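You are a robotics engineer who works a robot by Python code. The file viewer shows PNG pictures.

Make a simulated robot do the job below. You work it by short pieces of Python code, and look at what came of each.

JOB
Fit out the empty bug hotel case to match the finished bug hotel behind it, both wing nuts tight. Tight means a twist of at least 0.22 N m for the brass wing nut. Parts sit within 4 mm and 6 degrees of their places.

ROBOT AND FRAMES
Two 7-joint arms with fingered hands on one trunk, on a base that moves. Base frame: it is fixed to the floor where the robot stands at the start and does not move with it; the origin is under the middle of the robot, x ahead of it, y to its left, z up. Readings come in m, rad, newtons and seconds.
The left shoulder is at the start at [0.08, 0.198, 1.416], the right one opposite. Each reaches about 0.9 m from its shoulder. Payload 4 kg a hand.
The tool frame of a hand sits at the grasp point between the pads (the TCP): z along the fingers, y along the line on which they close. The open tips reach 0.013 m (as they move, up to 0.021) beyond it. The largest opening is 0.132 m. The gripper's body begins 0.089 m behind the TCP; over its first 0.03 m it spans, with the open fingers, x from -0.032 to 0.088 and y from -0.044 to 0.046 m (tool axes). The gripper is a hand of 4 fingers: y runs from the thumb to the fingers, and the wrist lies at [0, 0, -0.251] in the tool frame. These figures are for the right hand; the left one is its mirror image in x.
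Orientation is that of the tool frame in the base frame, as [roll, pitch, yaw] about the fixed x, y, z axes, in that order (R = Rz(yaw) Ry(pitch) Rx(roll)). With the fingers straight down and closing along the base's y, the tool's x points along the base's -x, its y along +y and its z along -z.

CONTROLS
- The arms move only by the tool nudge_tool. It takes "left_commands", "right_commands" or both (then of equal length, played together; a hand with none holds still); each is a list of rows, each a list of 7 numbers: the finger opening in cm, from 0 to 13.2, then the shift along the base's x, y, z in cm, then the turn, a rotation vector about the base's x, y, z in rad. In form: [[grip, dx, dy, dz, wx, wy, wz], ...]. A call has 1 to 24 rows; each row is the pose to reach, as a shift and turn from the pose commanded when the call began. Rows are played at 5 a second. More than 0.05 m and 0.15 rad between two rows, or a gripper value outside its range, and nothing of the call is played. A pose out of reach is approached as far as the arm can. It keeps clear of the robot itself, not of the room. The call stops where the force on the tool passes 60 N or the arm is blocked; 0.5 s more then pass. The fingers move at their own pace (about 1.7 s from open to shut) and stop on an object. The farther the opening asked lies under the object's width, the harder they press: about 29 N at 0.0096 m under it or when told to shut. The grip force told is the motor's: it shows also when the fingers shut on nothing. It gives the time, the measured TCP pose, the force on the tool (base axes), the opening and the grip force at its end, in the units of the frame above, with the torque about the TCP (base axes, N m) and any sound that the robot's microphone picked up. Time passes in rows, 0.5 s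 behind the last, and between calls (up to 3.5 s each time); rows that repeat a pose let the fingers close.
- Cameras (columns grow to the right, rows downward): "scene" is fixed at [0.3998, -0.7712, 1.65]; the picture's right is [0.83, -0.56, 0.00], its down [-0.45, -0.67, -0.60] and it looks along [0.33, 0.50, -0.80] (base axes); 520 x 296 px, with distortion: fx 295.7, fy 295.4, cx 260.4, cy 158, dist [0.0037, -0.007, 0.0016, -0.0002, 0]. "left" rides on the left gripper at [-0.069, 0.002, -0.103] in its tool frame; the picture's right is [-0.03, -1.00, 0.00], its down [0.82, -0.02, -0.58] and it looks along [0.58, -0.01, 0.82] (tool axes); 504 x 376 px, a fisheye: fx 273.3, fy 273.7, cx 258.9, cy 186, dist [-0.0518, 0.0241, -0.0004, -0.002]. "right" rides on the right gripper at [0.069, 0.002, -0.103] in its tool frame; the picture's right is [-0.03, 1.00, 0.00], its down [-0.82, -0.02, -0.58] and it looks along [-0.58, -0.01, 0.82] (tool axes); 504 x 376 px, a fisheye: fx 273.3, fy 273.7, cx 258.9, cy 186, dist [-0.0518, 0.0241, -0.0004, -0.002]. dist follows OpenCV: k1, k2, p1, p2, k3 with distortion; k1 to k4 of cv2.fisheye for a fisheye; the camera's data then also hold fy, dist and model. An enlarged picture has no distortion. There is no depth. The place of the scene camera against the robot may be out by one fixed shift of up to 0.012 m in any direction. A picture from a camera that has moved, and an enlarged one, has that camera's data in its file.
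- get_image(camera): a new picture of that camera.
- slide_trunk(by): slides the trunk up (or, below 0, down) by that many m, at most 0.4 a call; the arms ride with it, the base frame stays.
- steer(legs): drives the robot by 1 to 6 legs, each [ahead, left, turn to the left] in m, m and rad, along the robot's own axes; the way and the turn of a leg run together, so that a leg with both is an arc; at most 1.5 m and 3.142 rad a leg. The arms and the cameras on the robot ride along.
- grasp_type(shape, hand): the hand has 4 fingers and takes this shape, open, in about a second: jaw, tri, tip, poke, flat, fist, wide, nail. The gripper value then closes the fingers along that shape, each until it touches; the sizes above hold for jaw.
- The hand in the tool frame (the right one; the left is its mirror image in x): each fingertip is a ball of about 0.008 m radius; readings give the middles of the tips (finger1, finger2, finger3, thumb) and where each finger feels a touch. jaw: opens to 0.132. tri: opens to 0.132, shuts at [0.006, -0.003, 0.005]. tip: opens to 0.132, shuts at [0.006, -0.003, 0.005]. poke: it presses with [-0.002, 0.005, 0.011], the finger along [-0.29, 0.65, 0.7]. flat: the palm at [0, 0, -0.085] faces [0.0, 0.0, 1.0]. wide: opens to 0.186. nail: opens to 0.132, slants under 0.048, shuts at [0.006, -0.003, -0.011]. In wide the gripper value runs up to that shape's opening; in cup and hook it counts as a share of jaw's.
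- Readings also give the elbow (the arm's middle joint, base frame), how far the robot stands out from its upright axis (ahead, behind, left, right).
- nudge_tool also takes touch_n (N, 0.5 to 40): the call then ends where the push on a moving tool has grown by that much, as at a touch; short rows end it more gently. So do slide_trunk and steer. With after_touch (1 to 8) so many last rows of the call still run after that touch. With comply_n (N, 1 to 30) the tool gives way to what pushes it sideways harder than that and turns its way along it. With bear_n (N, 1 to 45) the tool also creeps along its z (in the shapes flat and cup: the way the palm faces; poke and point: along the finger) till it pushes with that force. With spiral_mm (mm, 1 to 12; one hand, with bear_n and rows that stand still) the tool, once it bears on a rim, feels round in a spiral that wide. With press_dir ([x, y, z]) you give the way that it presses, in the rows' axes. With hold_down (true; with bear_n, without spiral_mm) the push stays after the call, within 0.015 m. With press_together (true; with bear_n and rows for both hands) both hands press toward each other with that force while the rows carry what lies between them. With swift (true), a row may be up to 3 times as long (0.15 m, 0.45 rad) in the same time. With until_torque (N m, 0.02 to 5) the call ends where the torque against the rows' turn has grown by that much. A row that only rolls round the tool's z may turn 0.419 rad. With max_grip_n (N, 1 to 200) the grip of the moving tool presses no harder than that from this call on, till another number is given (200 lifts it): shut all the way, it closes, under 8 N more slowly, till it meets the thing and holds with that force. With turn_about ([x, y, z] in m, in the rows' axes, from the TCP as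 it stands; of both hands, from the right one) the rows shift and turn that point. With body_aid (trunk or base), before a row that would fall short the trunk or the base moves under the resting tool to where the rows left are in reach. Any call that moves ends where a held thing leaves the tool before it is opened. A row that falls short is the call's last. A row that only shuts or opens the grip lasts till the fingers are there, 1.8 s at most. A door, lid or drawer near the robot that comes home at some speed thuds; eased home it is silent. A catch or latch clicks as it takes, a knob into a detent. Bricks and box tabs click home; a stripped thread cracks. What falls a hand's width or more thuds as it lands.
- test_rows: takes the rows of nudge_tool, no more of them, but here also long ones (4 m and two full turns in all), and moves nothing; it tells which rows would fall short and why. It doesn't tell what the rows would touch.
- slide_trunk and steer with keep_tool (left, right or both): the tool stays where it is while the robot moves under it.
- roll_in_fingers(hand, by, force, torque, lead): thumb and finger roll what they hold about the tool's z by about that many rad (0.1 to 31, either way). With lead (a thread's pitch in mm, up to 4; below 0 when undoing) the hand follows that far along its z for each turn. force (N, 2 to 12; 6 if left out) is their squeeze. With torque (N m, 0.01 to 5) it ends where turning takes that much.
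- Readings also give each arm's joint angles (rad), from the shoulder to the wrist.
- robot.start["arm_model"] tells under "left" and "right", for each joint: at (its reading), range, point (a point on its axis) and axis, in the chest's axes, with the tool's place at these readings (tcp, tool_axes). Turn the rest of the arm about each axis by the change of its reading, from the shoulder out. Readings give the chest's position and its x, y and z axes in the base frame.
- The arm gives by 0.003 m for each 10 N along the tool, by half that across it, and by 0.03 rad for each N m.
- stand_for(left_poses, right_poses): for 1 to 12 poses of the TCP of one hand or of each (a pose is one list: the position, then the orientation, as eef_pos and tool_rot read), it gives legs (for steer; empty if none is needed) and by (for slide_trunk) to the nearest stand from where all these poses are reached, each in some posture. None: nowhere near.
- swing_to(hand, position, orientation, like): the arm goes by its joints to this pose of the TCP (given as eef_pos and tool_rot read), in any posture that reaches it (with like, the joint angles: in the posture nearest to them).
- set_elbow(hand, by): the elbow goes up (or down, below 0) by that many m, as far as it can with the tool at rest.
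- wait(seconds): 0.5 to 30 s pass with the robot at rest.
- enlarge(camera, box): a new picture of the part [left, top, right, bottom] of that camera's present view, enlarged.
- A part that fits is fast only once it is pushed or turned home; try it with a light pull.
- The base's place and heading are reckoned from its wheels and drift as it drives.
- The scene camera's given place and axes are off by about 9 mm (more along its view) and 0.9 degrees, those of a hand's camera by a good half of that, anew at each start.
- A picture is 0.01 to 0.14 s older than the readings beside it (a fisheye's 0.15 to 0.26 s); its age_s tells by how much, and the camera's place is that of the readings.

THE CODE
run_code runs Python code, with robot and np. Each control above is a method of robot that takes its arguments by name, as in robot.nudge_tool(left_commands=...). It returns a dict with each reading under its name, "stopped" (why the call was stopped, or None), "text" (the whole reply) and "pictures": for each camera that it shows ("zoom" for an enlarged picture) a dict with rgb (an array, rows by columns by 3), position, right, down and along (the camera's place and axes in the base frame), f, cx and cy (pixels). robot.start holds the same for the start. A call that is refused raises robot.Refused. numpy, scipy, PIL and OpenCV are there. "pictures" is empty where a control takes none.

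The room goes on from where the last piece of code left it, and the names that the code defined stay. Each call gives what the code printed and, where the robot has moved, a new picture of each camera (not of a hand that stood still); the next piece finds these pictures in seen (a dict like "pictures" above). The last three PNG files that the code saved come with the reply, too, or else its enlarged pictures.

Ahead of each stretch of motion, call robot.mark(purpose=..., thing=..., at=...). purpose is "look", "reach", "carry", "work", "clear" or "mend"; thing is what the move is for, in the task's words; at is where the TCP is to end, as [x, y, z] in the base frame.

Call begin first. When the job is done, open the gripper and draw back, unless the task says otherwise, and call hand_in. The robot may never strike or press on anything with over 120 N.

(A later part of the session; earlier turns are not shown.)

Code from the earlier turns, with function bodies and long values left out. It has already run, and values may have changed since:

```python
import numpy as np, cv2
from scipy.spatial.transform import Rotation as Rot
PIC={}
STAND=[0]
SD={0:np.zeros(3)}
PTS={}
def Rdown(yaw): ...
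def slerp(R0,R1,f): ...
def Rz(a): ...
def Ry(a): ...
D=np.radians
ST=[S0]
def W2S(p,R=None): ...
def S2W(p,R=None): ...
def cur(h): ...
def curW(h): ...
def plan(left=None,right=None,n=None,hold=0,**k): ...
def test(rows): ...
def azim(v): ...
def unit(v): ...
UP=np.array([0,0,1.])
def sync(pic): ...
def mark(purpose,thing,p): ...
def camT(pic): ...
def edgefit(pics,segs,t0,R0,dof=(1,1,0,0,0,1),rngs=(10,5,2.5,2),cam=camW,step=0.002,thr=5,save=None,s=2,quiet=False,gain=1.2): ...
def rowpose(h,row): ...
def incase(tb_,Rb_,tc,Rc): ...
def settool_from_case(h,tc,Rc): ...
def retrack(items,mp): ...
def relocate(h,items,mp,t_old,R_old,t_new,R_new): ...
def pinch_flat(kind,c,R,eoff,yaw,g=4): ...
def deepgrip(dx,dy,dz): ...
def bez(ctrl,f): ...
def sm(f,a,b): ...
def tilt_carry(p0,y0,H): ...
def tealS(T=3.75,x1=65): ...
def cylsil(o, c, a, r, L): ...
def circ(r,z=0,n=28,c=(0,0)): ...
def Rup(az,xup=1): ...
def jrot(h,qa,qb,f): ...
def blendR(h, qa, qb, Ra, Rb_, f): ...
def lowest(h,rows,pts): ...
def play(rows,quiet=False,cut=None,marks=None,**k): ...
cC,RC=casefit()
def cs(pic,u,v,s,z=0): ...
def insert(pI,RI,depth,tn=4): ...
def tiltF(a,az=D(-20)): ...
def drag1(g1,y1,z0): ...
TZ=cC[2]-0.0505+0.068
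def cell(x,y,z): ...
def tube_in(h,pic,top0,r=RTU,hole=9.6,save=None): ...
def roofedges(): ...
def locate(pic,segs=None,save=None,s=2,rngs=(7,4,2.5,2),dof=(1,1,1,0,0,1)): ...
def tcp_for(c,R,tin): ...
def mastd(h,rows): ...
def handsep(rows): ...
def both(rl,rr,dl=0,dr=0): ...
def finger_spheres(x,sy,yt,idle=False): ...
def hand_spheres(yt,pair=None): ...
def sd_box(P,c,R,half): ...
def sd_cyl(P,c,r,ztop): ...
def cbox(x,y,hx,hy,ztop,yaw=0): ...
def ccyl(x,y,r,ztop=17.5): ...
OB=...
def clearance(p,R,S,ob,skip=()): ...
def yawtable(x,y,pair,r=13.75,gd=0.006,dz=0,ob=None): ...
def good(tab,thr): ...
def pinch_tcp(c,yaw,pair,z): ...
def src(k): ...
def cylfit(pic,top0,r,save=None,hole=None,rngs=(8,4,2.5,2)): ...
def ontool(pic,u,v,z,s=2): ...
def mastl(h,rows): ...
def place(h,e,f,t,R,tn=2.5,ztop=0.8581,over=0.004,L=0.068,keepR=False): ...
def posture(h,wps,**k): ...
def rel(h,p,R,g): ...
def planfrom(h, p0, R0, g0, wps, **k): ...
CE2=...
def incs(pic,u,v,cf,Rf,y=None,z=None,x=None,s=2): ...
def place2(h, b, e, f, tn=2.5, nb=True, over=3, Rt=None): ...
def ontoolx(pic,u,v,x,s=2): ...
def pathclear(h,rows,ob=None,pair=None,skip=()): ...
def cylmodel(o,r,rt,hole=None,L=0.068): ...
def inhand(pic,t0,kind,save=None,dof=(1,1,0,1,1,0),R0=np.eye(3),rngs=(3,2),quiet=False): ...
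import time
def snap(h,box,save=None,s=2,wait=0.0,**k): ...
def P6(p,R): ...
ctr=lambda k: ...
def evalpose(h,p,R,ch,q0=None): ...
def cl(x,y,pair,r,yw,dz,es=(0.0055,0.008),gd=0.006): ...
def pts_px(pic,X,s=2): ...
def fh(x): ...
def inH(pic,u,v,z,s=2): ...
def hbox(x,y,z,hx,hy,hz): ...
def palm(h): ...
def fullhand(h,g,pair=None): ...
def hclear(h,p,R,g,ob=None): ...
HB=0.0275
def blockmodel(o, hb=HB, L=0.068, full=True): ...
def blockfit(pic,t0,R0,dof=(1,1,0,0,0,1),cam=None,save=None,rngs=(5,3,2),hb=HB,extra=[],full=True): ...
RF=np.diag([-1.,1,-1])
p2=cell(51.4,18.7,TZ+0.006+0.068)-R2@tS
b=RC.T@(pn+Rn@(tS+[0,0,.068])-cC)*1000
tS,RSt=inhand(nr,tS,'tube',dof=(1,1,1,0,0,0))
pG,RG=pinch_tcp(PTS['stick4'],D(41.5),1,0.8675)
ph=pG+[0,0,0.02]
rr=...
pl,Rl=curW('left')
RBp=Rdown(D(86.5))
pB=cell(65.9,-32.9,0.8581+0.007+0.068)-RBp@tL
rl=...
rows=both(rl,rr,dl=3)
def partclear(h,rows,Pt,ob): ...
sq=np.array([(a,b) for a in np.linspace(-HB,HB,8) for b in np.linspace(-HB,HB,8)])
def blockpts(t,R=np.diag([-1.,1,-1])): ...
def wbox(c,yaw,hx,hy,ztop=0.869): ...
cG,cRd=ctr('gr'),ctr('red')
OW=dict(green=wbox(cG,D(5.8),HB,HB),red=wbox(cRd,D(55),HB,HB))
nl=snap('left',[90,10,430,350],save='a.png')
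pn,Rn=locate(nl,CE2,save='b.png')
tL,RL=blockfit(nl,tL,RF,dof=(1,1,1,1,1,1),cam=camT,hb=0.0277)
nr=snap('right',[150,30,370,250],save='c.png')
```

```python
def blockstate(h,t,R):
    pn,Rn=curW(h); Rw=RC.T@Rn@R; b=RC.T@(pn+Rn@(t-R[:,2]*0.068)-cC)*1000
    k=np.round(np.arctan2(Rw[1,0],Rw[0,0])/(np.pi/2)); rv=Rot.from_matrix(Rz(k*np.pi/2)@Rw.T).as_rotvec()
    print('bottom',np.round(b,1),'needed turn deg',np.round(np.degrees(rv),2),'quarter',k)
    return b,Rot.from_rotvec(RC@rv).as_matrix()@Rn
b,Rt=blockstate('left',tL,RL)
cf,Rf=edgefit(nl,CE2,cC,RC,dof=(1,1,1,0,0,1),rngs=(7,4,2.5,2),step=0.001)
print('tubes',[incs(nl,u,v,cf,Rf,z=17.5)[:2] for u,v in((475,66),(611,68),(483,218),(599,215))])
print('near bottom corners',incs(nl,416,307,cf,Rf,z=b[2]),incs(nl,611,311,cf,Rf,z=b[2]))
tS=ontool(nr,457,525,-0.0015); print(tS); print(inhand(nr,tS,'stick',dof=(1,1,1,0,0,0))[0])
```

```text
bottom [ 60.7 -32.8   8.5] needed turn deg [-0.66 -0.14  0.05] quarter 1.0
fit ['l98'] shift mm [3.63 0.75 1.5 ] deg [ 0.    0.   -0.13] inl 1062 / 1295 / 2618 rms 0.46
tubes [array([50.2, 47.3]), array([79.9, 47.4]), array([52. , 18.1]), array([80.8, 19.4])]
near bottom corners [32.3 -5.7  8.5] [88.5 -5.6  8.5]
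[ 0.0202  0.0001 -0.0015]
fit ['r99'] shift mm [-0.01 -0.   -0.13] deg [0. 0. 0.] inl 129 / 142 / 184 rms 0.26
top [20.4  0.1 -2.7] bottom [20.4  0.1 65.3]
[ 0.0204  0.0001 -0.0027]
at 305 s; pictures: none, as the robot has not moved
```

```python
SD[3]=SD[2]+[-0.0034,-0.0008,0]; STAND[0]=3
for k in list(PIC):
    if PIC[k]['stand']==2 and k not in('l91','r90'): PIC[k]['stand']=3
pn,Rn=locate(nl,CE2); b,Rt=blockstate('left',tL,RL); Rt=slerp(Rn,Rt,0.7)
mark('carry','drilled block',pB-[0,0,0.058])
r=place2('left',b,(65.9,-32.8),(65.9,-32.8),tn=3,nb=False,Rt=Rt,over=2.5); time.sleep(1)
nl=snap('left',[90,10,430,350],save='a.png'); pn,Rn=locate(nl,CE2)
tL,RL=blockfit(nl,tL,RL,dof=(1,1,1,0,0,1),cam=camT,hb=0.0277,full=False); blockstate('left',tL,RL)
```

```text
fit ['l98'] shift mm [ 0.22 -0.05  1.51] deg [ 0.    0.   -0.13] inl 528 / 645 / 1300 rms 0.46
bottom [ 60.7 -32.8   8.5] needed turn deg [-0.66 -0.14  0.05] quarter 1.0
left meas-cmd mm [ 0.7 -0.7  3.5] deg [ 0.5   0.08 -0.16]
t 308.9 stopped: stopped in row 15 (left hand): the force on the tool changed by as much as was asked; the commanded pose now lies on the row's line, as far along as the tool got
left [ 0.7909 -0.1959  0.8729] rpy [179.8   0.1 -93.4] F [0.3, 0.3, -0.3] T [-0.01, -0.02, -0.03] w 0.0511 gf 15.4 q [-0.74 -0.45  0.52  1.68  2.37  2.2  -0.1 ]
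["left joints allow a turn about the tool's z of: [2.967, -3.142]", 'stops so far: 1', "stopped in row 15 (left hand): the force on the tool changed by as much as was asked; the commanded pose now lies on the row's line, as far along as the tool got"]
fit ['l100'] shift mm [ 0.9  -0.74  0.79] deg [ 0.    0.   -0.08] inl 247 / 384 / 1300 rms 0.49
fit ['l100'] shift mm [-0.36  0.1  -0.29] deg [0.   0.   0.21] inl 244 / 250 / 250 rms 0.27
bottom [ 66.5 -31.3 -49.9] needed turn deg [-0.67 -0.17  0.3 ] quarter 1.0
at 309 s; pictures: scene, left, a.png
```

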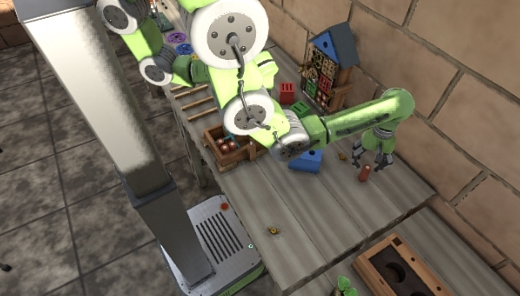

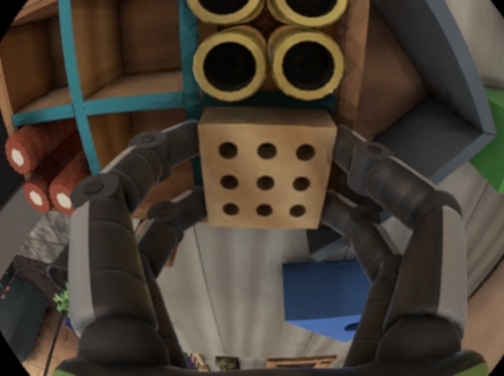

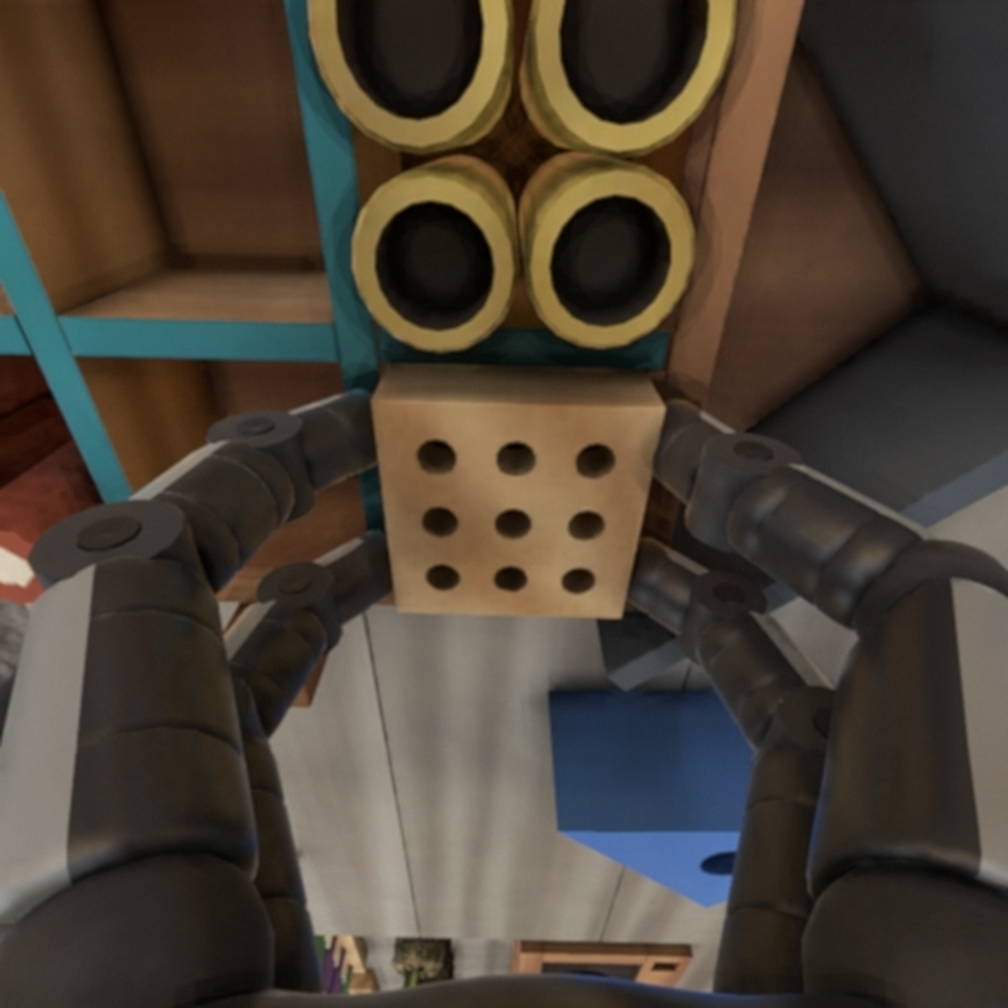

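```python
OB['blk']=cbox(65.9,-32.7,27.7,27.7,17.5)
def tgrasp(h,c,psi,th,off,depth,ztop=0.8682):
    s=1 if h=='left' else -1
    R0=Rdown(D(psi)); R=R0@Ry(D(th)*s); mid=np.array([c[0],c[1],ztop-depth])-s*R0[:,0]*off
    return mid-R[:,2]*0.005,R
print('red')
for th in(0,3,5,8):
    print(th,[hclear('left',*tgrasp('left',cRd,145,th,off,0.006),6.6) for off in(0,.003,.005)])
print('red up',[hclear('left',tgrasp('left',cRd,145,4,.004,.006)[0]+[0,0,dz],tgrasp('left',cRd,145,4,.004,.006)[1],6.6) for dz in(0.02,0.05,0.08,0.1)])
print('green',[hclear('right',*tgrasp('right',cG,ps,0,0,0.0055),6.4) for ps in(5.8,95.8)],[hclear('right',tgrasp('right',cG,5.8,0,0,0.0055)[0]+[0,0,dz],Rdown(D(5.8)),6.4) for dz in(.02,.05,.09)])
print('log')
for ps in(97.7,90):
  for th in(0,5,8,10,13):
    print(ps,th,[hclear('left',tgrasp('left',PTS['log'],ps,th,0,0.007)[0]+[0,0,dz],tgrasp('left',PTS['log'],ps,th,0,0.007)[1],5.6) for dz in(0,0.02)])
ch=np.array(ST[0]['chest position'])
for nm,h,p,R in(('redpick','left')+tgrasp('left',cRd,145,4,.004,.006),('redplace','left')+tgrasp('left',cell(0,-32.9,0),86.5,4,.004,.006,0.95),('grpick','right')+tgrasp('right',cG,5.8,0,0,.006),('grplace','right')+tgrasp('right',cell(-65.9,32.9,0),-3.5,0,0,.006,0.955),('grpickL','left')+tgrasp('left',cG,185.8,0,0,.006),('grplaceL','left')+tgrasp('left',cell(-65.9,32.9,0),176.5,0,0,.006,0.955),('log','left')+tgrasp('left',PTS['log'],97.7,9,0,.007)):
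    print(nm,evalpose(h,*W2S(p,R),ch))
```

```text
red
0 [(0.8, 'hnutL'), (3.4, 'hnutL'), (5.2, 'hnutL')]
3 [(5.1, 'hnutL'), (8.0, 'hnutL'), (10.0, 'hnutL')]
5 [(8.4, 'hnutL'), (11.3, 'hnutL'), (13.3, 'hnutL')]
8 [(13.4, 'hnutL'), (16.4, 'hnutL'), (18.3, 'hnutL')]
red up [(10.6, 'hnutL'), (28.2, 'hnutL'), (33.5, 'hnutL'), (33.5, 'hnutL')]
green [(15.0, 'hnutR'), (-10.7, 'hnutR')] [(11.6, 'hnutR'), (11.5, 'hnutR'), (14.8, 'hnutR')]
log
97.7 0 [(-2.5, 'hpost'), (2.6, 'hpost')]
97.7 5 [(5.6, 'hpost'), (7.7, 'hpost')]
97.7 8 [(10.6, 'hpost'), (10.9, 'hpost')]
97.7 10 [(14.0, 'hpost'), (13.1, 'hpost')]
97.7 13 [(19.0, 'hpost'), (15.8, 'hpost')]
90 0 [(2.3, 'hroof'), (2.3, 'hroof')]
90 5 [(11.2, 'hpost'), (12.5, 'hpost')]
90 8 [(16.3, 'hpost'), (17.2, 'hpost')]
90 10 [(19.7, 'hpost'), (19.4, 'hpost')]
90 13 [(24.9, 'hpost'), (22.3, 'hpost')]
redpick (0.36, 0.222)
redplace (0.44, 0.137)
grpick (0.42, 0.243)
grplace (0.36, 0.133)
grpickL (0.44, 0.232)
grplaceL (0.28, 0.195)
log (0.08, 0.365)
at 309 s; pictures: none, as the robot has not moved
```

```python
pn,Rn=curW('left')
pRd,RRd=tgrasp('left',cRd,145,4,.004,.0062); back=np.array([np.cos(D(145)),np.sin(D(145)),0]); ph=pRd+[0,0,0.028]+back*0.008
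rl=[rel('left',pn,Rn,6.3)]+[rel('left',pn+[0,0,0.001],Rn,6.3)]*2+planfrom('left',pn+[0,0,0.001],Rn,6.3,[(pn+[0,0,0.014],Rn,6.3,0.008),(pn+[0,0,0.045],Rn,6.3,0.02),(np.array([0.88,-0.11,0.93]),Rdown(D(120)),6.6,0.04),(ph+back*0.025+[0,0,0.012],RRd,6.8,0.035),(ph,RRd,6.8,0.015)],smooth=0.6)
pr,Rr=S2W(*cur('right')); pr2=pr+Rr@[0.0021,0,-0.001]
tS=np.array([0.018,0,-0.001]); RD=Rdown(D(41.5)); pD=cell(-51,-18.3,TZ+0.007+0.068)-RD@tS
rr=[rel('right',pr2,Rr,3.3)]+[rel('right',pr2,Rr,1.0)]*4
rr+=planfrom('right',pr2,Rr,1.0,[(pr2+[0,0,0.01],Rr,1.0,0.008),(pr2+[-0.005,0.005,0.07],Rr,1.0,0.028),(pr2+[-0.05,0.045,0.108],Rr,1.0,0.045),(pD+[0.015,-0.03,0.026],RD,1.0,0.048),(pD,RD,1.0,0.018)],smooth=0.6)
rows=both(rl,rr); print(len(rl),len(rr),test(rows)); print(handsep(rows),mastl('right',rows['right']))
print([hclear('left',*rowpose('left',x),x[0])[0] for x in rows['left']]); print(pathclear('left',rows['left'],{**OB,**OW}))
def cylpts(t,r): return np.array([(r*np.cos(a),r*np.sin(a),z) for a in np.arange(12)*np.pi/6 for z in(.068,.055,.04)])+t
gT=[PTS[k] for k in('gA','gB','gC')]; OW['gable']=wbox((0.87,-0.383),0,0.072,0.037)
print(partclear('right',rows['right'],cylpts(tS,.0135),{**OB,**OW}))
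```

```text
17 22 every row is in reach
left fingertips at the last pose, as now bent (base frame): [[0.961, -0.073, 0.888], [0.99, -0.093, 0.891], [1.028, -0.039, 0.891], [0.998, -0.018, 0.889]]
right fingertips at the last pose, as now bent (base frame): [[0.658, -0.151, 0.945], [0.684, -0.126, 0.945], [0.724, -0.17, 0.945], [0.698, -0.195, 0.945]]
[373, 373, 373, 373, 374, 374, 374, 378, 380, 370, 352, 336, 328, 328, 321, 310, 300, 297, 298, 298, 298, 298] [0.25, 0.25, 0.25, 0.25, 0.25, 0.25, 0.25, 0.25, 0.248, 0.232, 0.204, 0.172, 0.142, 0.119, 0.108, 0.11, 0.121, 0.132, 0.136, 0.137, 0.136, 0.136]
[169.9, 169.8, 169.8, 169.6, 169.1, 168.8, 163.3, 147.2, 124.9, 107.7, 81.7, 60.2, 49.6, 49.1, 37.6, 24.6, 19.0, 19.0, 19.0, 19.0, 19.0, 19.0]
[(-1, 'rim'), (0, 'rim'), (0, 'rim'), (2, 'rim'), (4, 'blk'), (12, 'blk'), (23, 'blk'), (29, 'blk'), (32, 'blk'), (35, 't3'), (39, 't3'), (38, 'roofL'), (33, 'red'), (26, 'red'), (23, 'red'), (18, 'red'), (16, 'red'), (16, 'red'), (16, 'red'), (16, 'red'), (16, 'red'), (16, 'red')]
[(93, 'gable'), (93, 'gable'), (93, 'gable'), (93, 'gable'), (93, 'gable'), (93, 'gable'), (92, 'gable'), (90, 'gable'), (84, 'gable'), (68, 'gable'), (53, 'gable'), (40, 'gable'), (40, 'gable'), (40, 'gable'), (40, 'gable'), (56, 'gable'), (21, 'studR'), (13, 'studR'), (29, 'sB'), (20, 'sB'), (10, 'sB'), (7, 'sC')]
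at 309 s; pictures: scene
```

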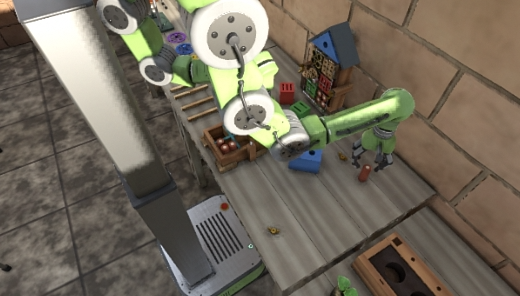

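```python
absL=[rowpose('left',x)+(x[0],) for x in rl]; absR=[rowpose('right',x)+(x[0],) for x in rr]
mark('reach','red stick',pr2)
r=play(both(rl[:3],rr[:4]),max_grip_n=9); print(r['right_touch'])
if sum(x is not None for x in r['right_touch'])==2:
    rows=both([rel('left',*a) for a in absL[3:]],[rel('right',*a) for a in absR[5:]]+[rel('right',*absR[-1])])
    mark('carry','red stick',pD-[0,0,0.073]); r=play(rows); time.sleep(1)
    nr=snap('right',[100,10,410,320],save='a.png'); pn,Rn=locate(nr,CE2,save='b.png')
    tS,RSt=inhand(nr,tS,'stick',dof=(1,1,1,1,1,0),rngs=(4,2)); print(np.round(RC.T@(pn+Rn@(tS+RSt[:,2]*.068)-cC)*1000,1), np.round(RC.T@Rn@RSt[:,2],4))
    nl=snap('left',[100,20,420,340],save='c.png')
```

```text
left meas-cmd mm [-0.3 -0.2 -0.1] deg [ 0.02 -0.03 -0.09]
right meas-cmd mm [ 2.7  2.3 -0.6] deg [-0.15 -0.06  0.13]
t 310.2 stopped: None
left [ 0.7908 -0.1949  0.8731] rpy [179.8   0.1 -93.4] F [-0.3, -0.2, -0.8] T [0.0, -0.01, 0.02] w 0.0618 gf 0.1 q [-0.74 -0.45  0.52  1.68  2.37  2.2  -0.09]
right [ 0.9984 -0.5063  0.8679] rpy [-179.9   -0.1 -138. ] F [0.2, -0.9, -0.3] T [0.01, 0.03, 0.0] w 0.0164 gf 8.5 q [ 0.25  0.13  0.26  1.32  2.41  2.12 -0.14]
["left joints allow a turn about the tool's z of: [2.967, -3.142]", "right joints allow a turn about the tool's z of: [3.142, -2.967]", 'stops so far: 1']
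[[0.0191, 0.0134, 0.0059], None, None, [0.0176, -0.0124, 0.006]]
left meas-cmd mm [-0.2 -0.8 -1.2] deg [-0.01 -0.28  0.18]
right meas-cmd mm [ 3.7  3.9 -0.3] deg [-0.15 -0.06  0.13]
t 314.6 stopped: None
left [ 0.9947 -0.0547  0.8938] rpy [-179.9   -4.2  -34.4] F [0.6, 0.8, -0.3] T [0.02, -0.02, 0.01] w 0.0671 gf 0.1 q [-0.1  -0.    0.36  1.44  2.43  2.15  0.33]
right [ 0.6912 -0.1582  0.9493] rpy [-179.9   -0.1 -138. ] F [-0.7, -0.3, -0.2] T [0.03, 0.02, 0.01] w 0.0155 gf 9.1 q [-1.15 -0.35  0.34  2.05  1.93  2.77  0.78]
["left joints allow a turn about the tool's z of: [3.316, -2.618]", "right joints allow a turn about the tool's z of: [2.269, -4.189]", 'stops so far: 1']
fit ['r101'] shift mm [-0.9   0.4   1.89] deg [ 0.    0.   -0.02] inl 581 / 776 / 1300 rms 0.48
fit ['r101'] shift mm [ 0.03  0.01 -0.02] deg [ 0.02 -0.04  0.  ] inl 128 / 140 / 184 rms 0.33
top [18.3  0.7 -2.6] bottom [18.2  0.7 65.4]
[-46.9 -15.   23.9] [ 0.0022 -0.0013 -1.    ]
at 315 s; pictures: scene, right, left, a.png, b.png, c.png
```

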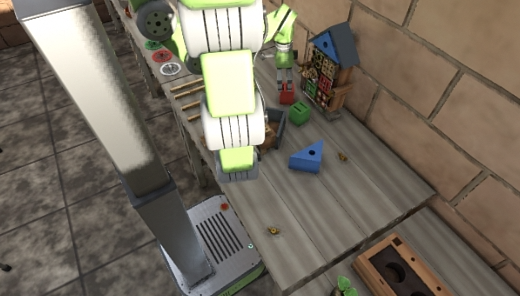

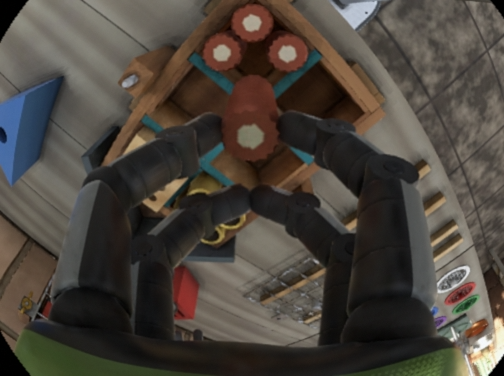

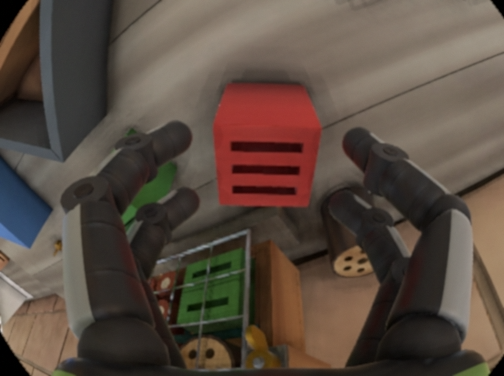

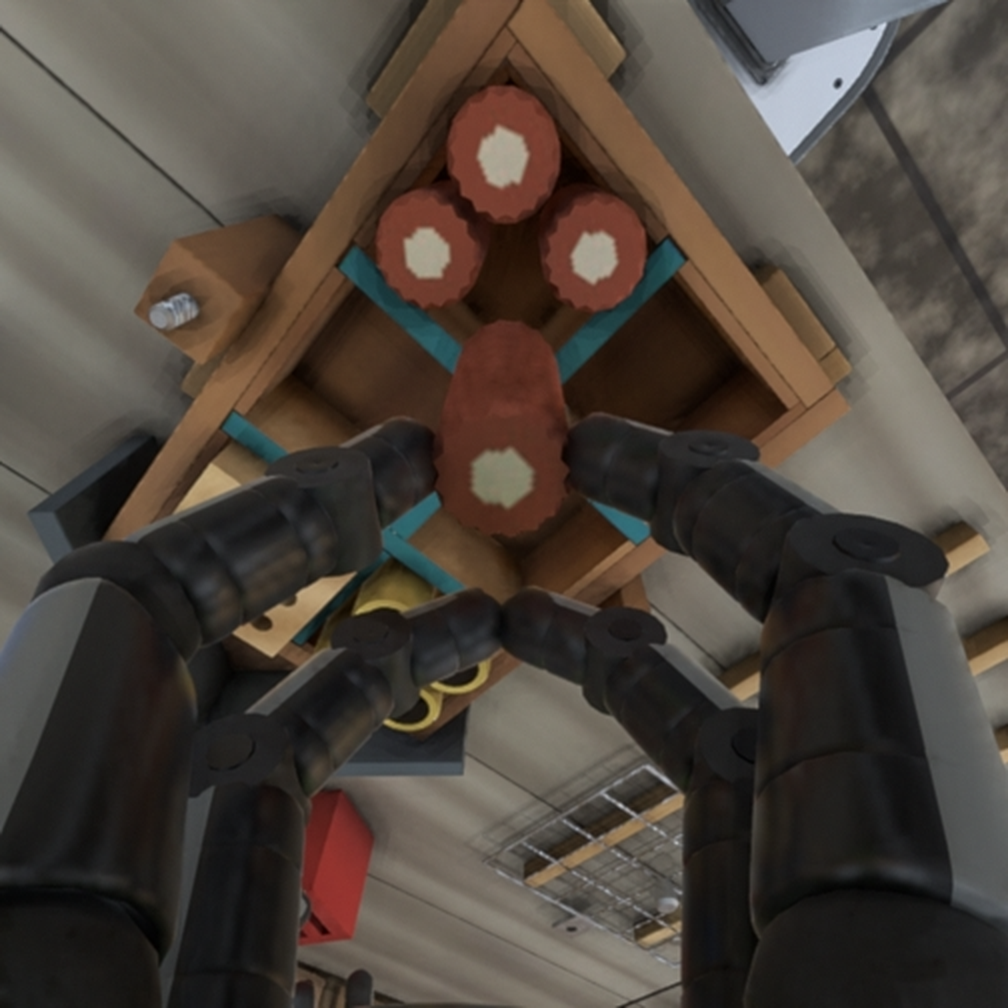

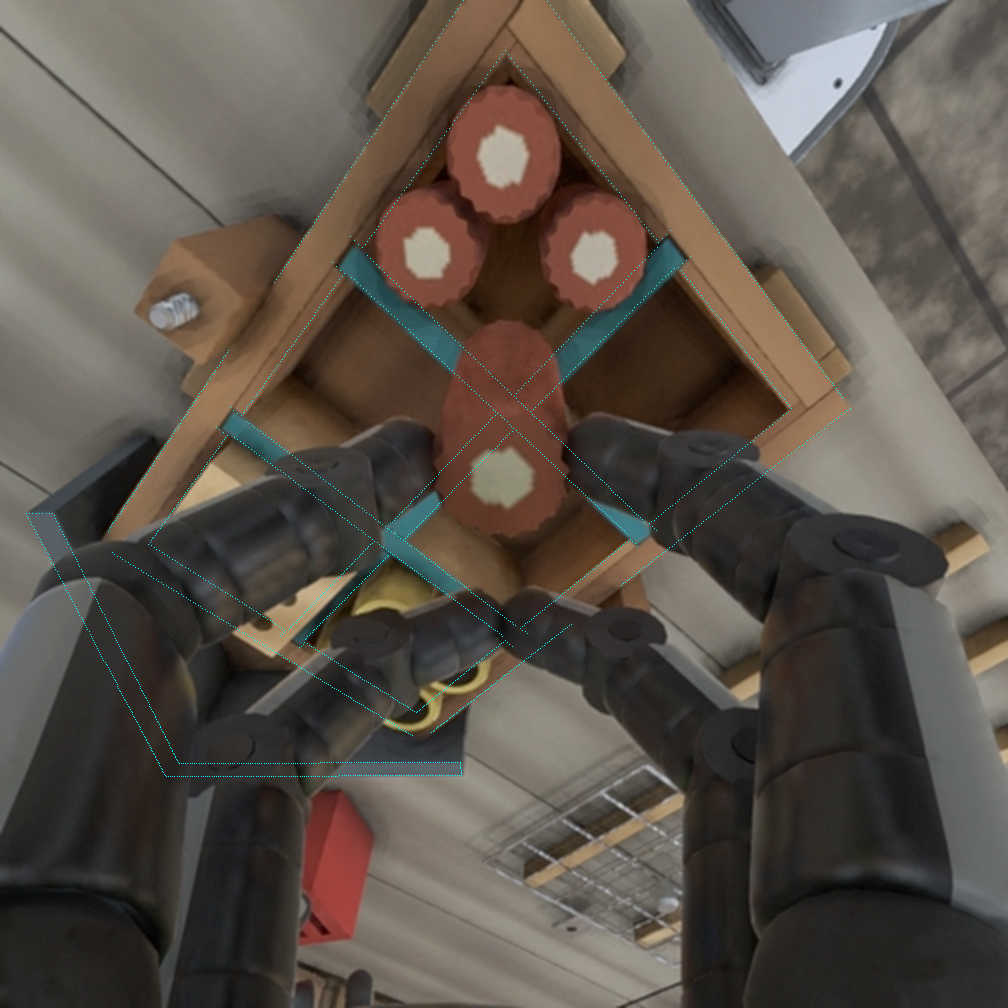

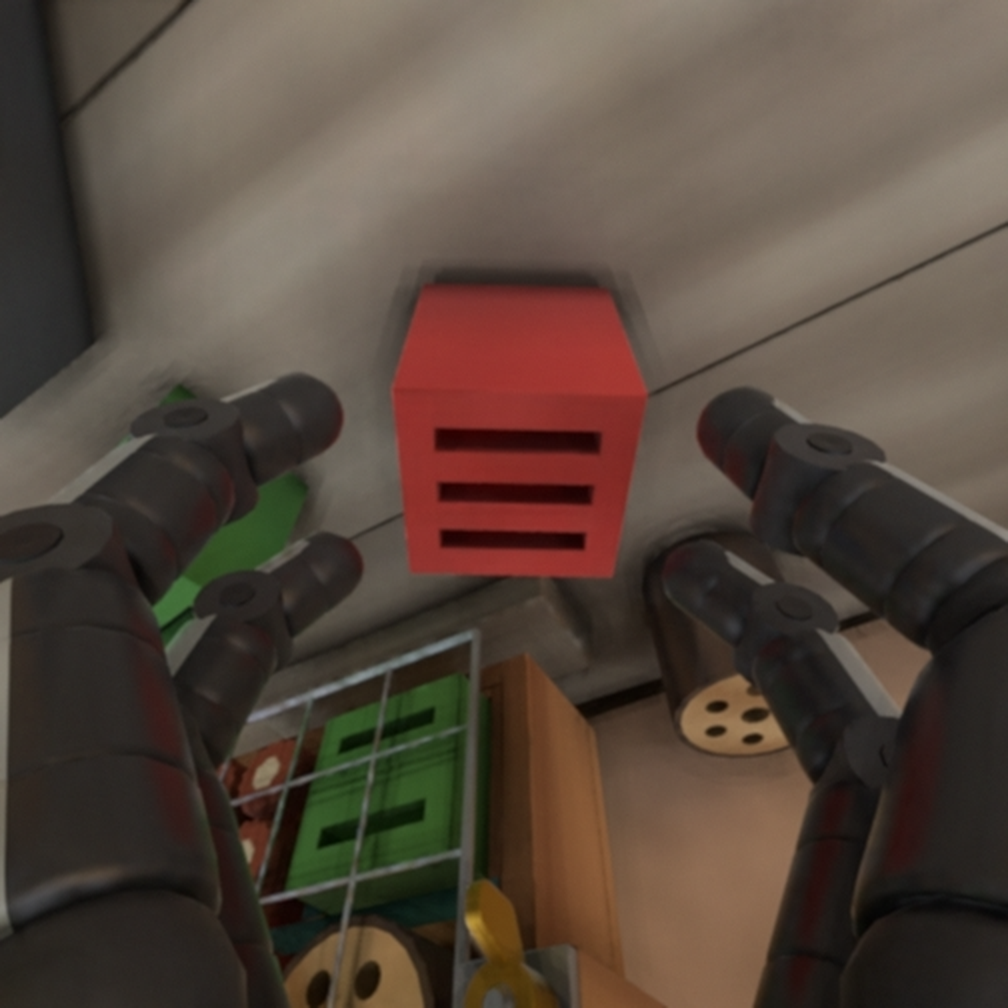

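```python
nr=snap('right',[100,10,410,320]); pn,Rn=locate(nr,CE2); tS,RSt=inhand(nr,tS,'stick',dof=(1,1,1,1,1,0),R0=RSt); b=RC.T@(pn+Rn@(tS+RSt[:,2]*.068)-cC)*1000; print(b)
cf,Rf=edgefit(nr,CE2,cC,RC,dof=(1,1,1,0,0,1),rngs=(7,4,2.5,2),step=0.001)
print('sticks',[incs(nr,u,v,cf,Rf,z=17.5)[:2] for u,v in((427,253),(594,257),(503,157))])
mark('carry','red stick',pD-[0,0,0.073])
r=place2('right',b,(-51.4,-18.8),(-51.2,-18.5),over=-0.5); time.sleep(1)
nr=snap('right',[100,10,410,320],save='b.png'); pn,Rn=locate(nr,CE2); tS,RSt=inhand(nr,tS,'stick',dof=(1,1,1,0,0,0)); print(np.round(RC.T@(pn+Rn@tS-cC)*1000,1))
tR,RR=blockfit(nl,np.array([cRd[0],cRd[1],0.8682]),Rz(D(55)),hb=0.0277,save='a.png'); print(tR,np.degrees(azim(RR[:,0])))
```

```text
fit ['r103'] shift mm [-0.9   0.46  1.86] deg [ 0.    0.   -0.01] inl 581 / 773 / 1300 rms 0.5
fit ['r103'] shift mm [0.06 0.01 0.04] deg [ 0.01 -0.07  0.  ] inl 126 / 137 / 184 rms 0.33
top [18.2  0.7 -2.4] bottom [18.1  0.7 65.6]
[-46.8264 -15.0817  23.6635]
fit ['r103'] shift mm [-0.88  0.52  1.81] deg [ 0.    0.   -0.02] inl 1166 / 1556 / 2618 rms 0.51
sticks [array([-52.1, -48.3]), array([-80.7, -17.4]), array([-79.9, -48.1])]
right meas-cmd mm [-2.   0.2  9.7] deg [ 0.03 -0.02 -0.02]
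t 318.8 stopped: stopped in row 18 (right hand): the force on the tool changed by as much as was asked; the commanded pose now lies on the row's line, as far along as the tool got
right [ 0.6858 -0.1623  0.8834] rpy [-179.9   -0.1 -138. ] F [-0.1, 0.5, -0.7] T [0.05, 0.02, -0.01] w 0.0154 gf 8.5 q [-1.16 -0.28  0.08  2.04  2.28  2.33  1.14]
["right joints allow a turn about the tool's z of: [1.745, -4.189]", 'stops so far: 1', "stopped in row 18 (right hand): the force on the tool changed by as much as was asked; the commanded pose now lies on the row's line, as far along as the tool got"]
fit ['r104'] shift mm [-0.37 -0.25  1.79] deg [ 0.    0.   -0.09] inl 456 / 647 / 1300 rms 0.43
fit ['r104'] shift mm [ 0.   -0.    0.02] deg [0. 0. 0.] inl 83 / 96 / 184 rms 0.44
top [17.7  0.4 -0.9] bottom [17.7  0.4 67.1]
[-52.3 -17.7  24.5]
fit ['l102'] shift mm [ 2.63 -1.33  0.  ] deg [ 0.    0.   -0.07] inl 392 / 393 / 411 rms 0.4
[ 1.0034 -0.0635  0.8682] 54.926045592823854
at 319 s; pictures: scene, right, b.png, a.png
```

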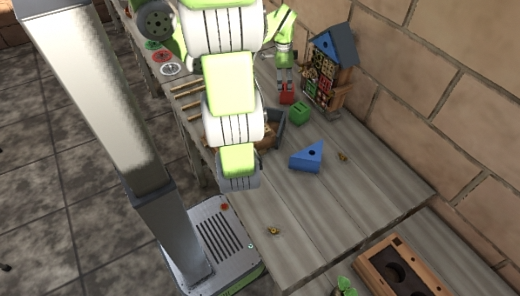

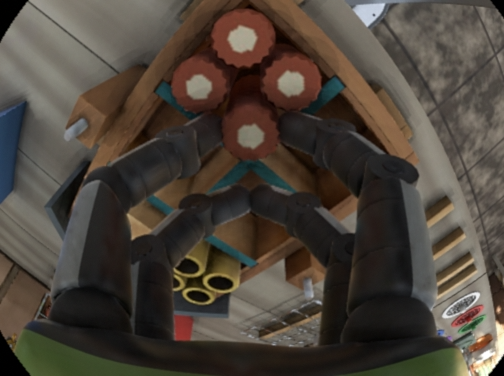

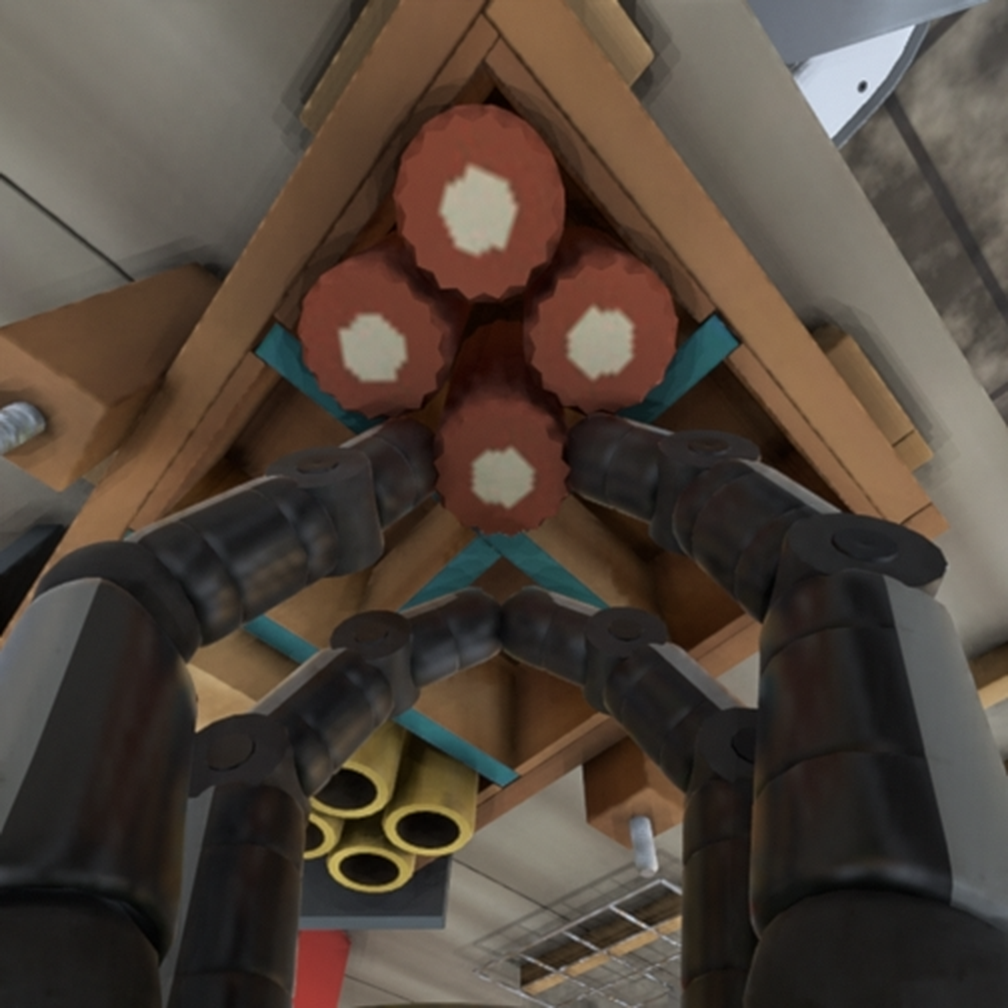

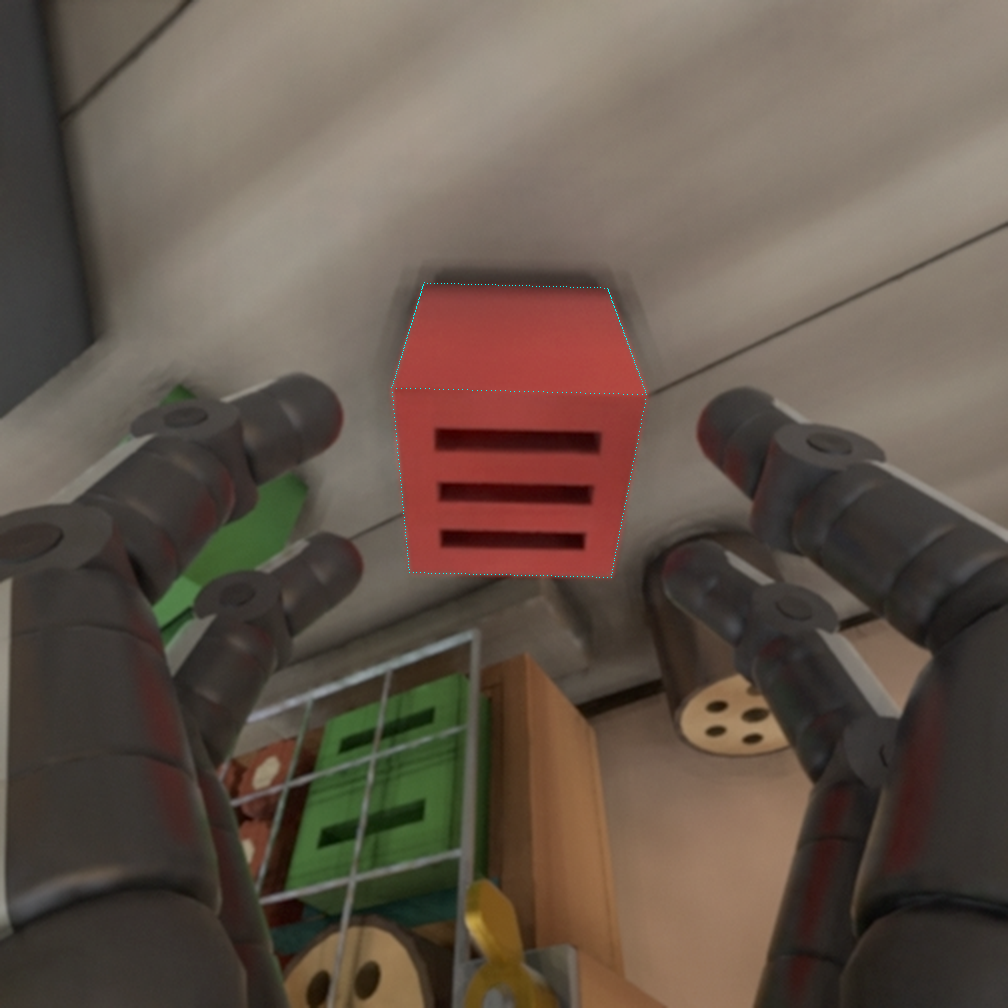

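```python
OB['sD']=ccyl(-51.3,-18.4,13.2)
sync('l102')
gA,gB,gC=PTS['gA'],PTS['gB'],PTS['gC']; gm=(gA+gC)/2; gn=unit(np.cross(gC-gA,UP)*[1,1,0]); print(gn,(gB-gm)@gn,np.linalg.norm(gC-gA))
pGa=gm+gn*0.0277; pGa[2]=0.867; RGa=Rdown(azim(gC-gA)); print(pGa,np.degrees(azim(gC-gA)))
pn,Rn=curW('right'); pc=pn+RC@[0.0006,-0.0003,0.0005]
rr=[rel('right',pc,Rn,3.3)]*3+planfrom('right',pc,Rn,3.3,[(pc+[0,0,0.012],Rn,3.3,0.007),(pc+[0,0,0.045],Rn,3.4,0.02),(np.array([0.77,-0.26,0.94]),Rdown(D(25)),5.5,0.045),(pGa+[-0.008,0.008,0.05],RGa,7.6,0.04),(pGa+[0,0,0.02],RGa,7.6,0.018),(pGa,RGa,7.6,0.009)],smooth=0.6)
pRd,RRd=tgrasp('left',tR,145,4,.004,.0062)
rl=plan(left=[(pRd+[0,0,0.016]+back*0.002,RRd,6.6,0.008),(pRd,RRd,6.4,0.006)],smooth=0.4)['left']
rows=both(rl,rr,dl=3); print(len(rl),len(rr),test(rows),min(handsep(rows)),hclear('left',pRd,RRd,6.4)); print(pathclear('right',rows['right']))
mark('reach','gable',pGa); r=play(rows); time.sleep(1)
nr=snap('right',[70,0,440,370],save='a.png'); nl=snap('left',[100,20,420,340],save='b.png')
```

```text
sync left est-meas [0.8 0.1 0.2] [ 0.02 -0.01 -0.03]
[-0.0187 -0.9998  0.    ] 0.07073611652637614 0.14202881256375804
[ 0.8695 -0.3762  0.867 ] -1.068938781836394
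6 19 every row is in reach
left fingertips at the last pose, as now bent (base frame): [[0.965, -0.084, 0.861], [0.994, -0.105, 0.863], [1.041, -0.036, 0.864], [1.012, -0.016, 0.861]]
right fingertips at the last pose, as now bent (base frame): [[0.858, -0.357, 0.862], [0.894, -0.372, 0.866], [0.894, -0.385, 0.867], [0.858, -0.394, 0.862]] 292 (7.7, 'hnutL')
[(0, 'sC'), (0, 'sC'), (0, 'sC'), (0, 'sC'), (1, 'sC'), (12, 'sC'), (29, 'sC'), (29, 'studR'), (28, 'studR'), (30, 'studR'), (41, 'studR'), (45, 'roofR'), (52, 'roofR'), (65, 'roofR'), (70, 'roofR'), (70, 'roofR'), (68, 'roofR'), (65, 'roofR'), (65, 'roofR')]
left meas-cmd mm [-1.8 -0.5  0.8] deg [ 0.02 -0.03  0.11]
right meas-cmd mm [-0.3  0.3  2. ] deg [ 0.03  0.29 -0.05]
t 323.7 stopped: None
left [ 1.0024 -0.0603  0.8678] rpy [-180.    -4.   -34.5] F [-0.3, 0.4, 0.1] T [-0.02, 0.0, 0.02] w 0.0652 gf 0.1 q [-0.12  0.05  0.3   1.36  2.5   2.03  0.41]
right [ 0.8757 -0.3755  0.869 ] rpy [-180.    -0.3  179.3] F [0.3, 0.5, 0.1] T [-0.01, 0.02, -0.02] w 0.0755 gf 0.1 q [-0.08 -0.2   0.1   1.89  2.33  2.25  0.85]
["left joints allow a turn about the tool's z of: [3.491, -2.618]", "right joints allow a turn about the tool's z of: [2.094, -3.84]", 'stops so far: 1']
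at 324 s; pictures: scene, right, left, a.png, b.png
```

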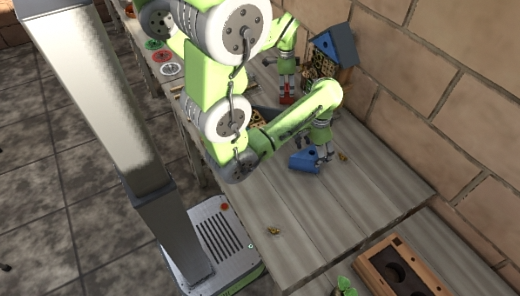

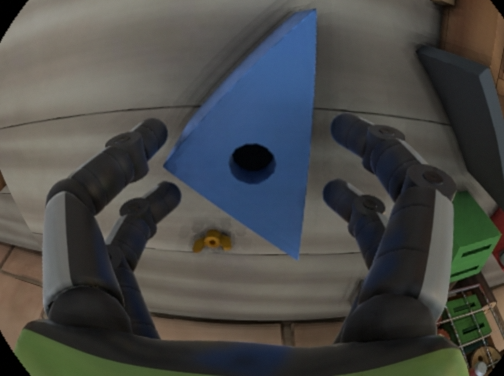

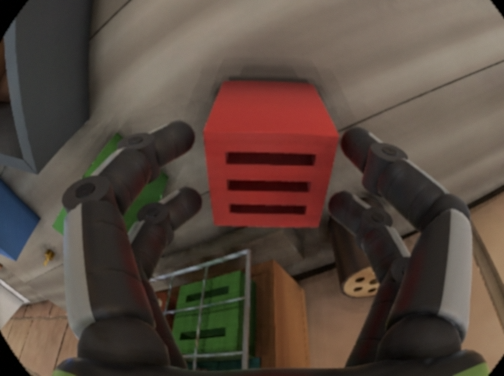

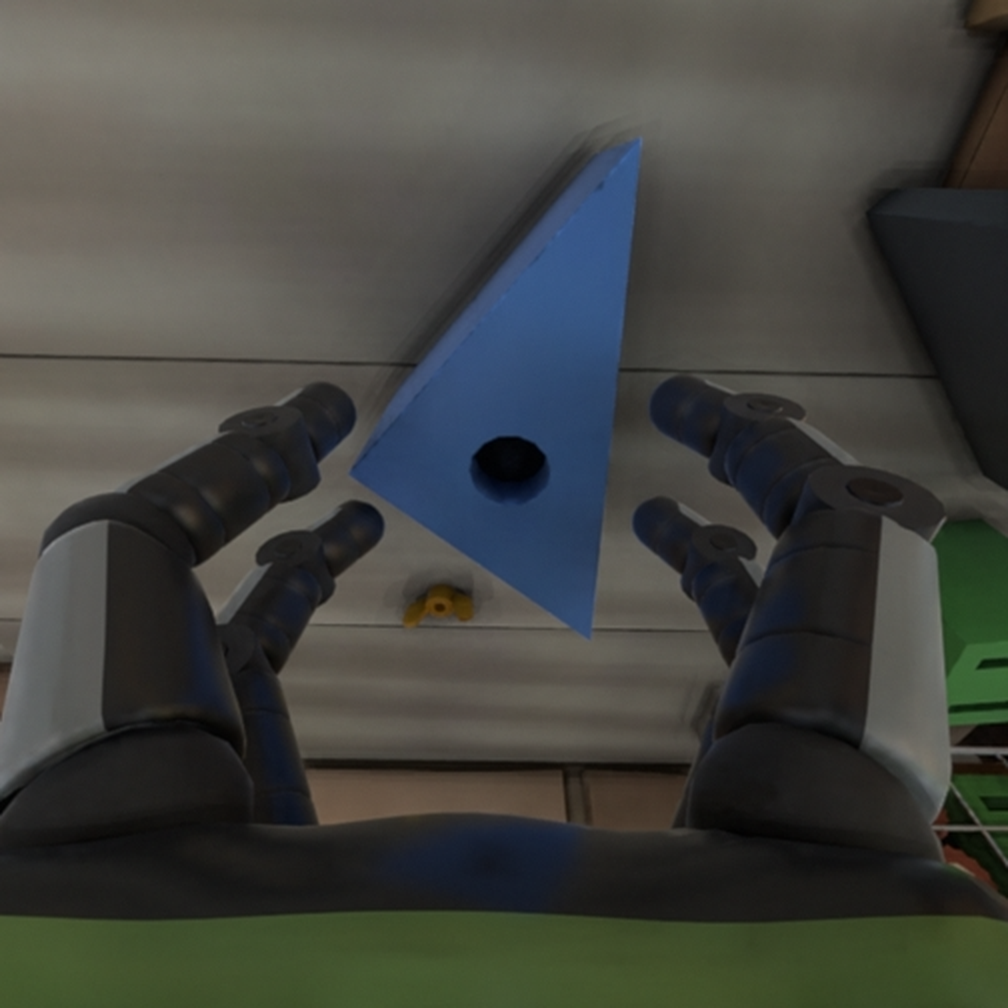

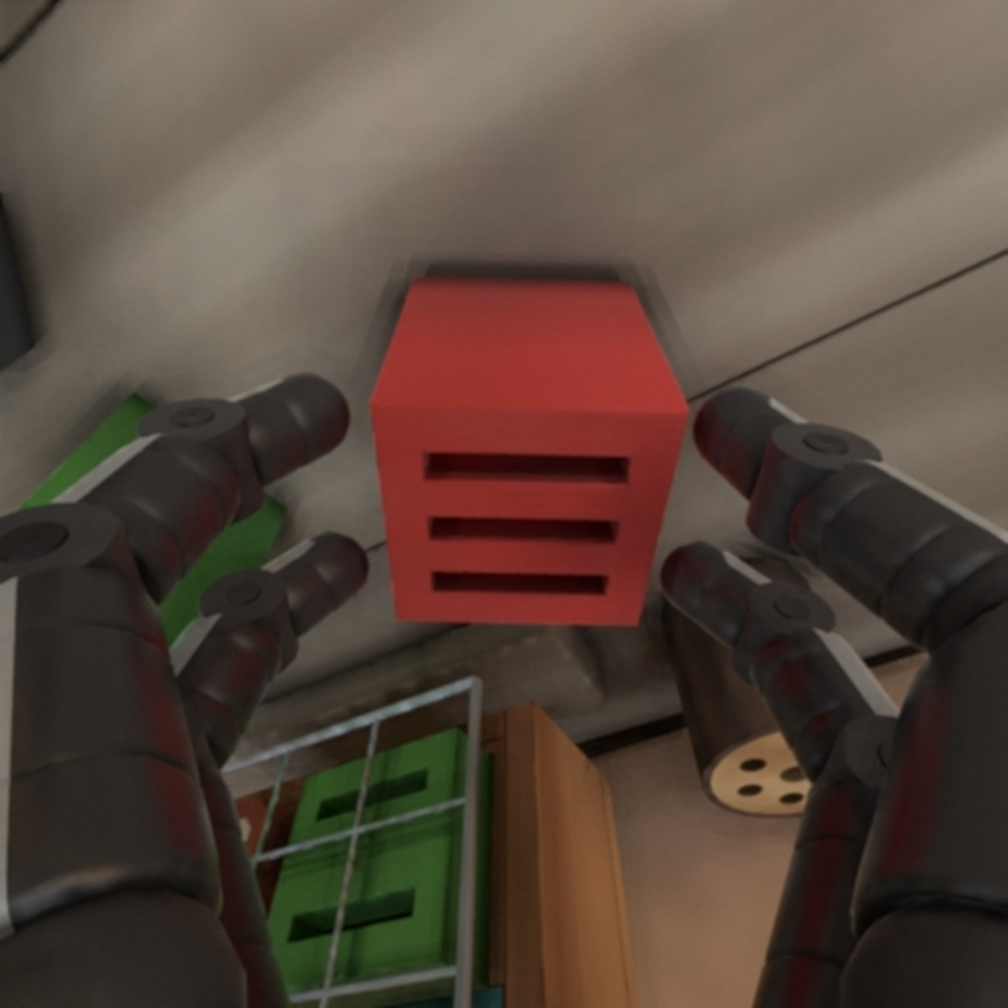

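```python
def gablemodel(o,L=0.068,full=True):
    c=[(0,-.071),(.0707,0),(0,.071)]; sg=[((*c[i],0),(*c[(i+1)%3],0)) for i in range(3)]
    vis=[]
    for i in range(3):
        e=np.subtract(c[(i+1)%3],c[i]); n=unit(np.array([e[1],-e[0]])); vis.append((o[:2]-c[i])@n>0.004)
    for i in range(3):
        if vis[i] and full: sg+=[((*c[i],-L),(*c[(i+1)%3],-L))]
        if vis[i] or vis[i-1]: sg+=[((*c[i],0),(*c[i],-L if full else -0.015))]
    return sg
def gablefit(pic,t0,R0,dof=(1,1,1,0,0,1),save=None,rngs=(6,3,2),full=True):
    o=camT(pic)[0]; return edgefit(pic,gablemodel(R0.T@(o-t0),full=full),t0,R0,dof=dof,rngs=rngs,cam=camT,save=save,step=0.001)
RG0=np.c_[[0,-1,0],[-1,0,0],[0,0,-1]].astype(float); print(np.linalg.det(RG0))
print([np.round(ontool(nr,u,v,0.0005)*1000,1) for u,v in((641,138),(350,472),(591,638))])
tG,RGb=gablefit(nr,np.array([0,0.0277,0.0005]),RG0,save='a.png'); print(tG,RGb)
tL,RL=blockfit(nl,np.array([0.004,0,-0.001]),Ry(D(-4))@RF,dof=(1,1,1,0,0,1),cam=camT,hb=0.0277,save='b.png'); print(tL,RL)
```

```text
1.0
[array([72. , 27.4,  0.5]), array([  3.2, -41.5,   0.5]), array([-65.8,  27.6,   0.5])]
fit ['r105'] shift mm [1.31 0.05 1.99] deg [0.   0.   0.16] inl 543 / 570 / 577 rms 0.41
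[0.0013 0.0277 0.0025] [[ 0.0028 -1.      0.    ]
 [-1.     -0.0028  0.    ]
 [ 0.      0.     -1.    ]]
fit ['l106'] shift mm [-0.24 -1.45  0.22] deg [ 0.    0.   -0.03] inl 384 / 386 / 411 rms 0.38
[ 0.0038 -0.0015 -0.0008] [[-0.9976  0.0006  0.0698]
 [ 0.0006  1.     -0.    ]
 [-0.0698  0.     -0.9976]]
at 324 s; pictures: a.png, b.png
```

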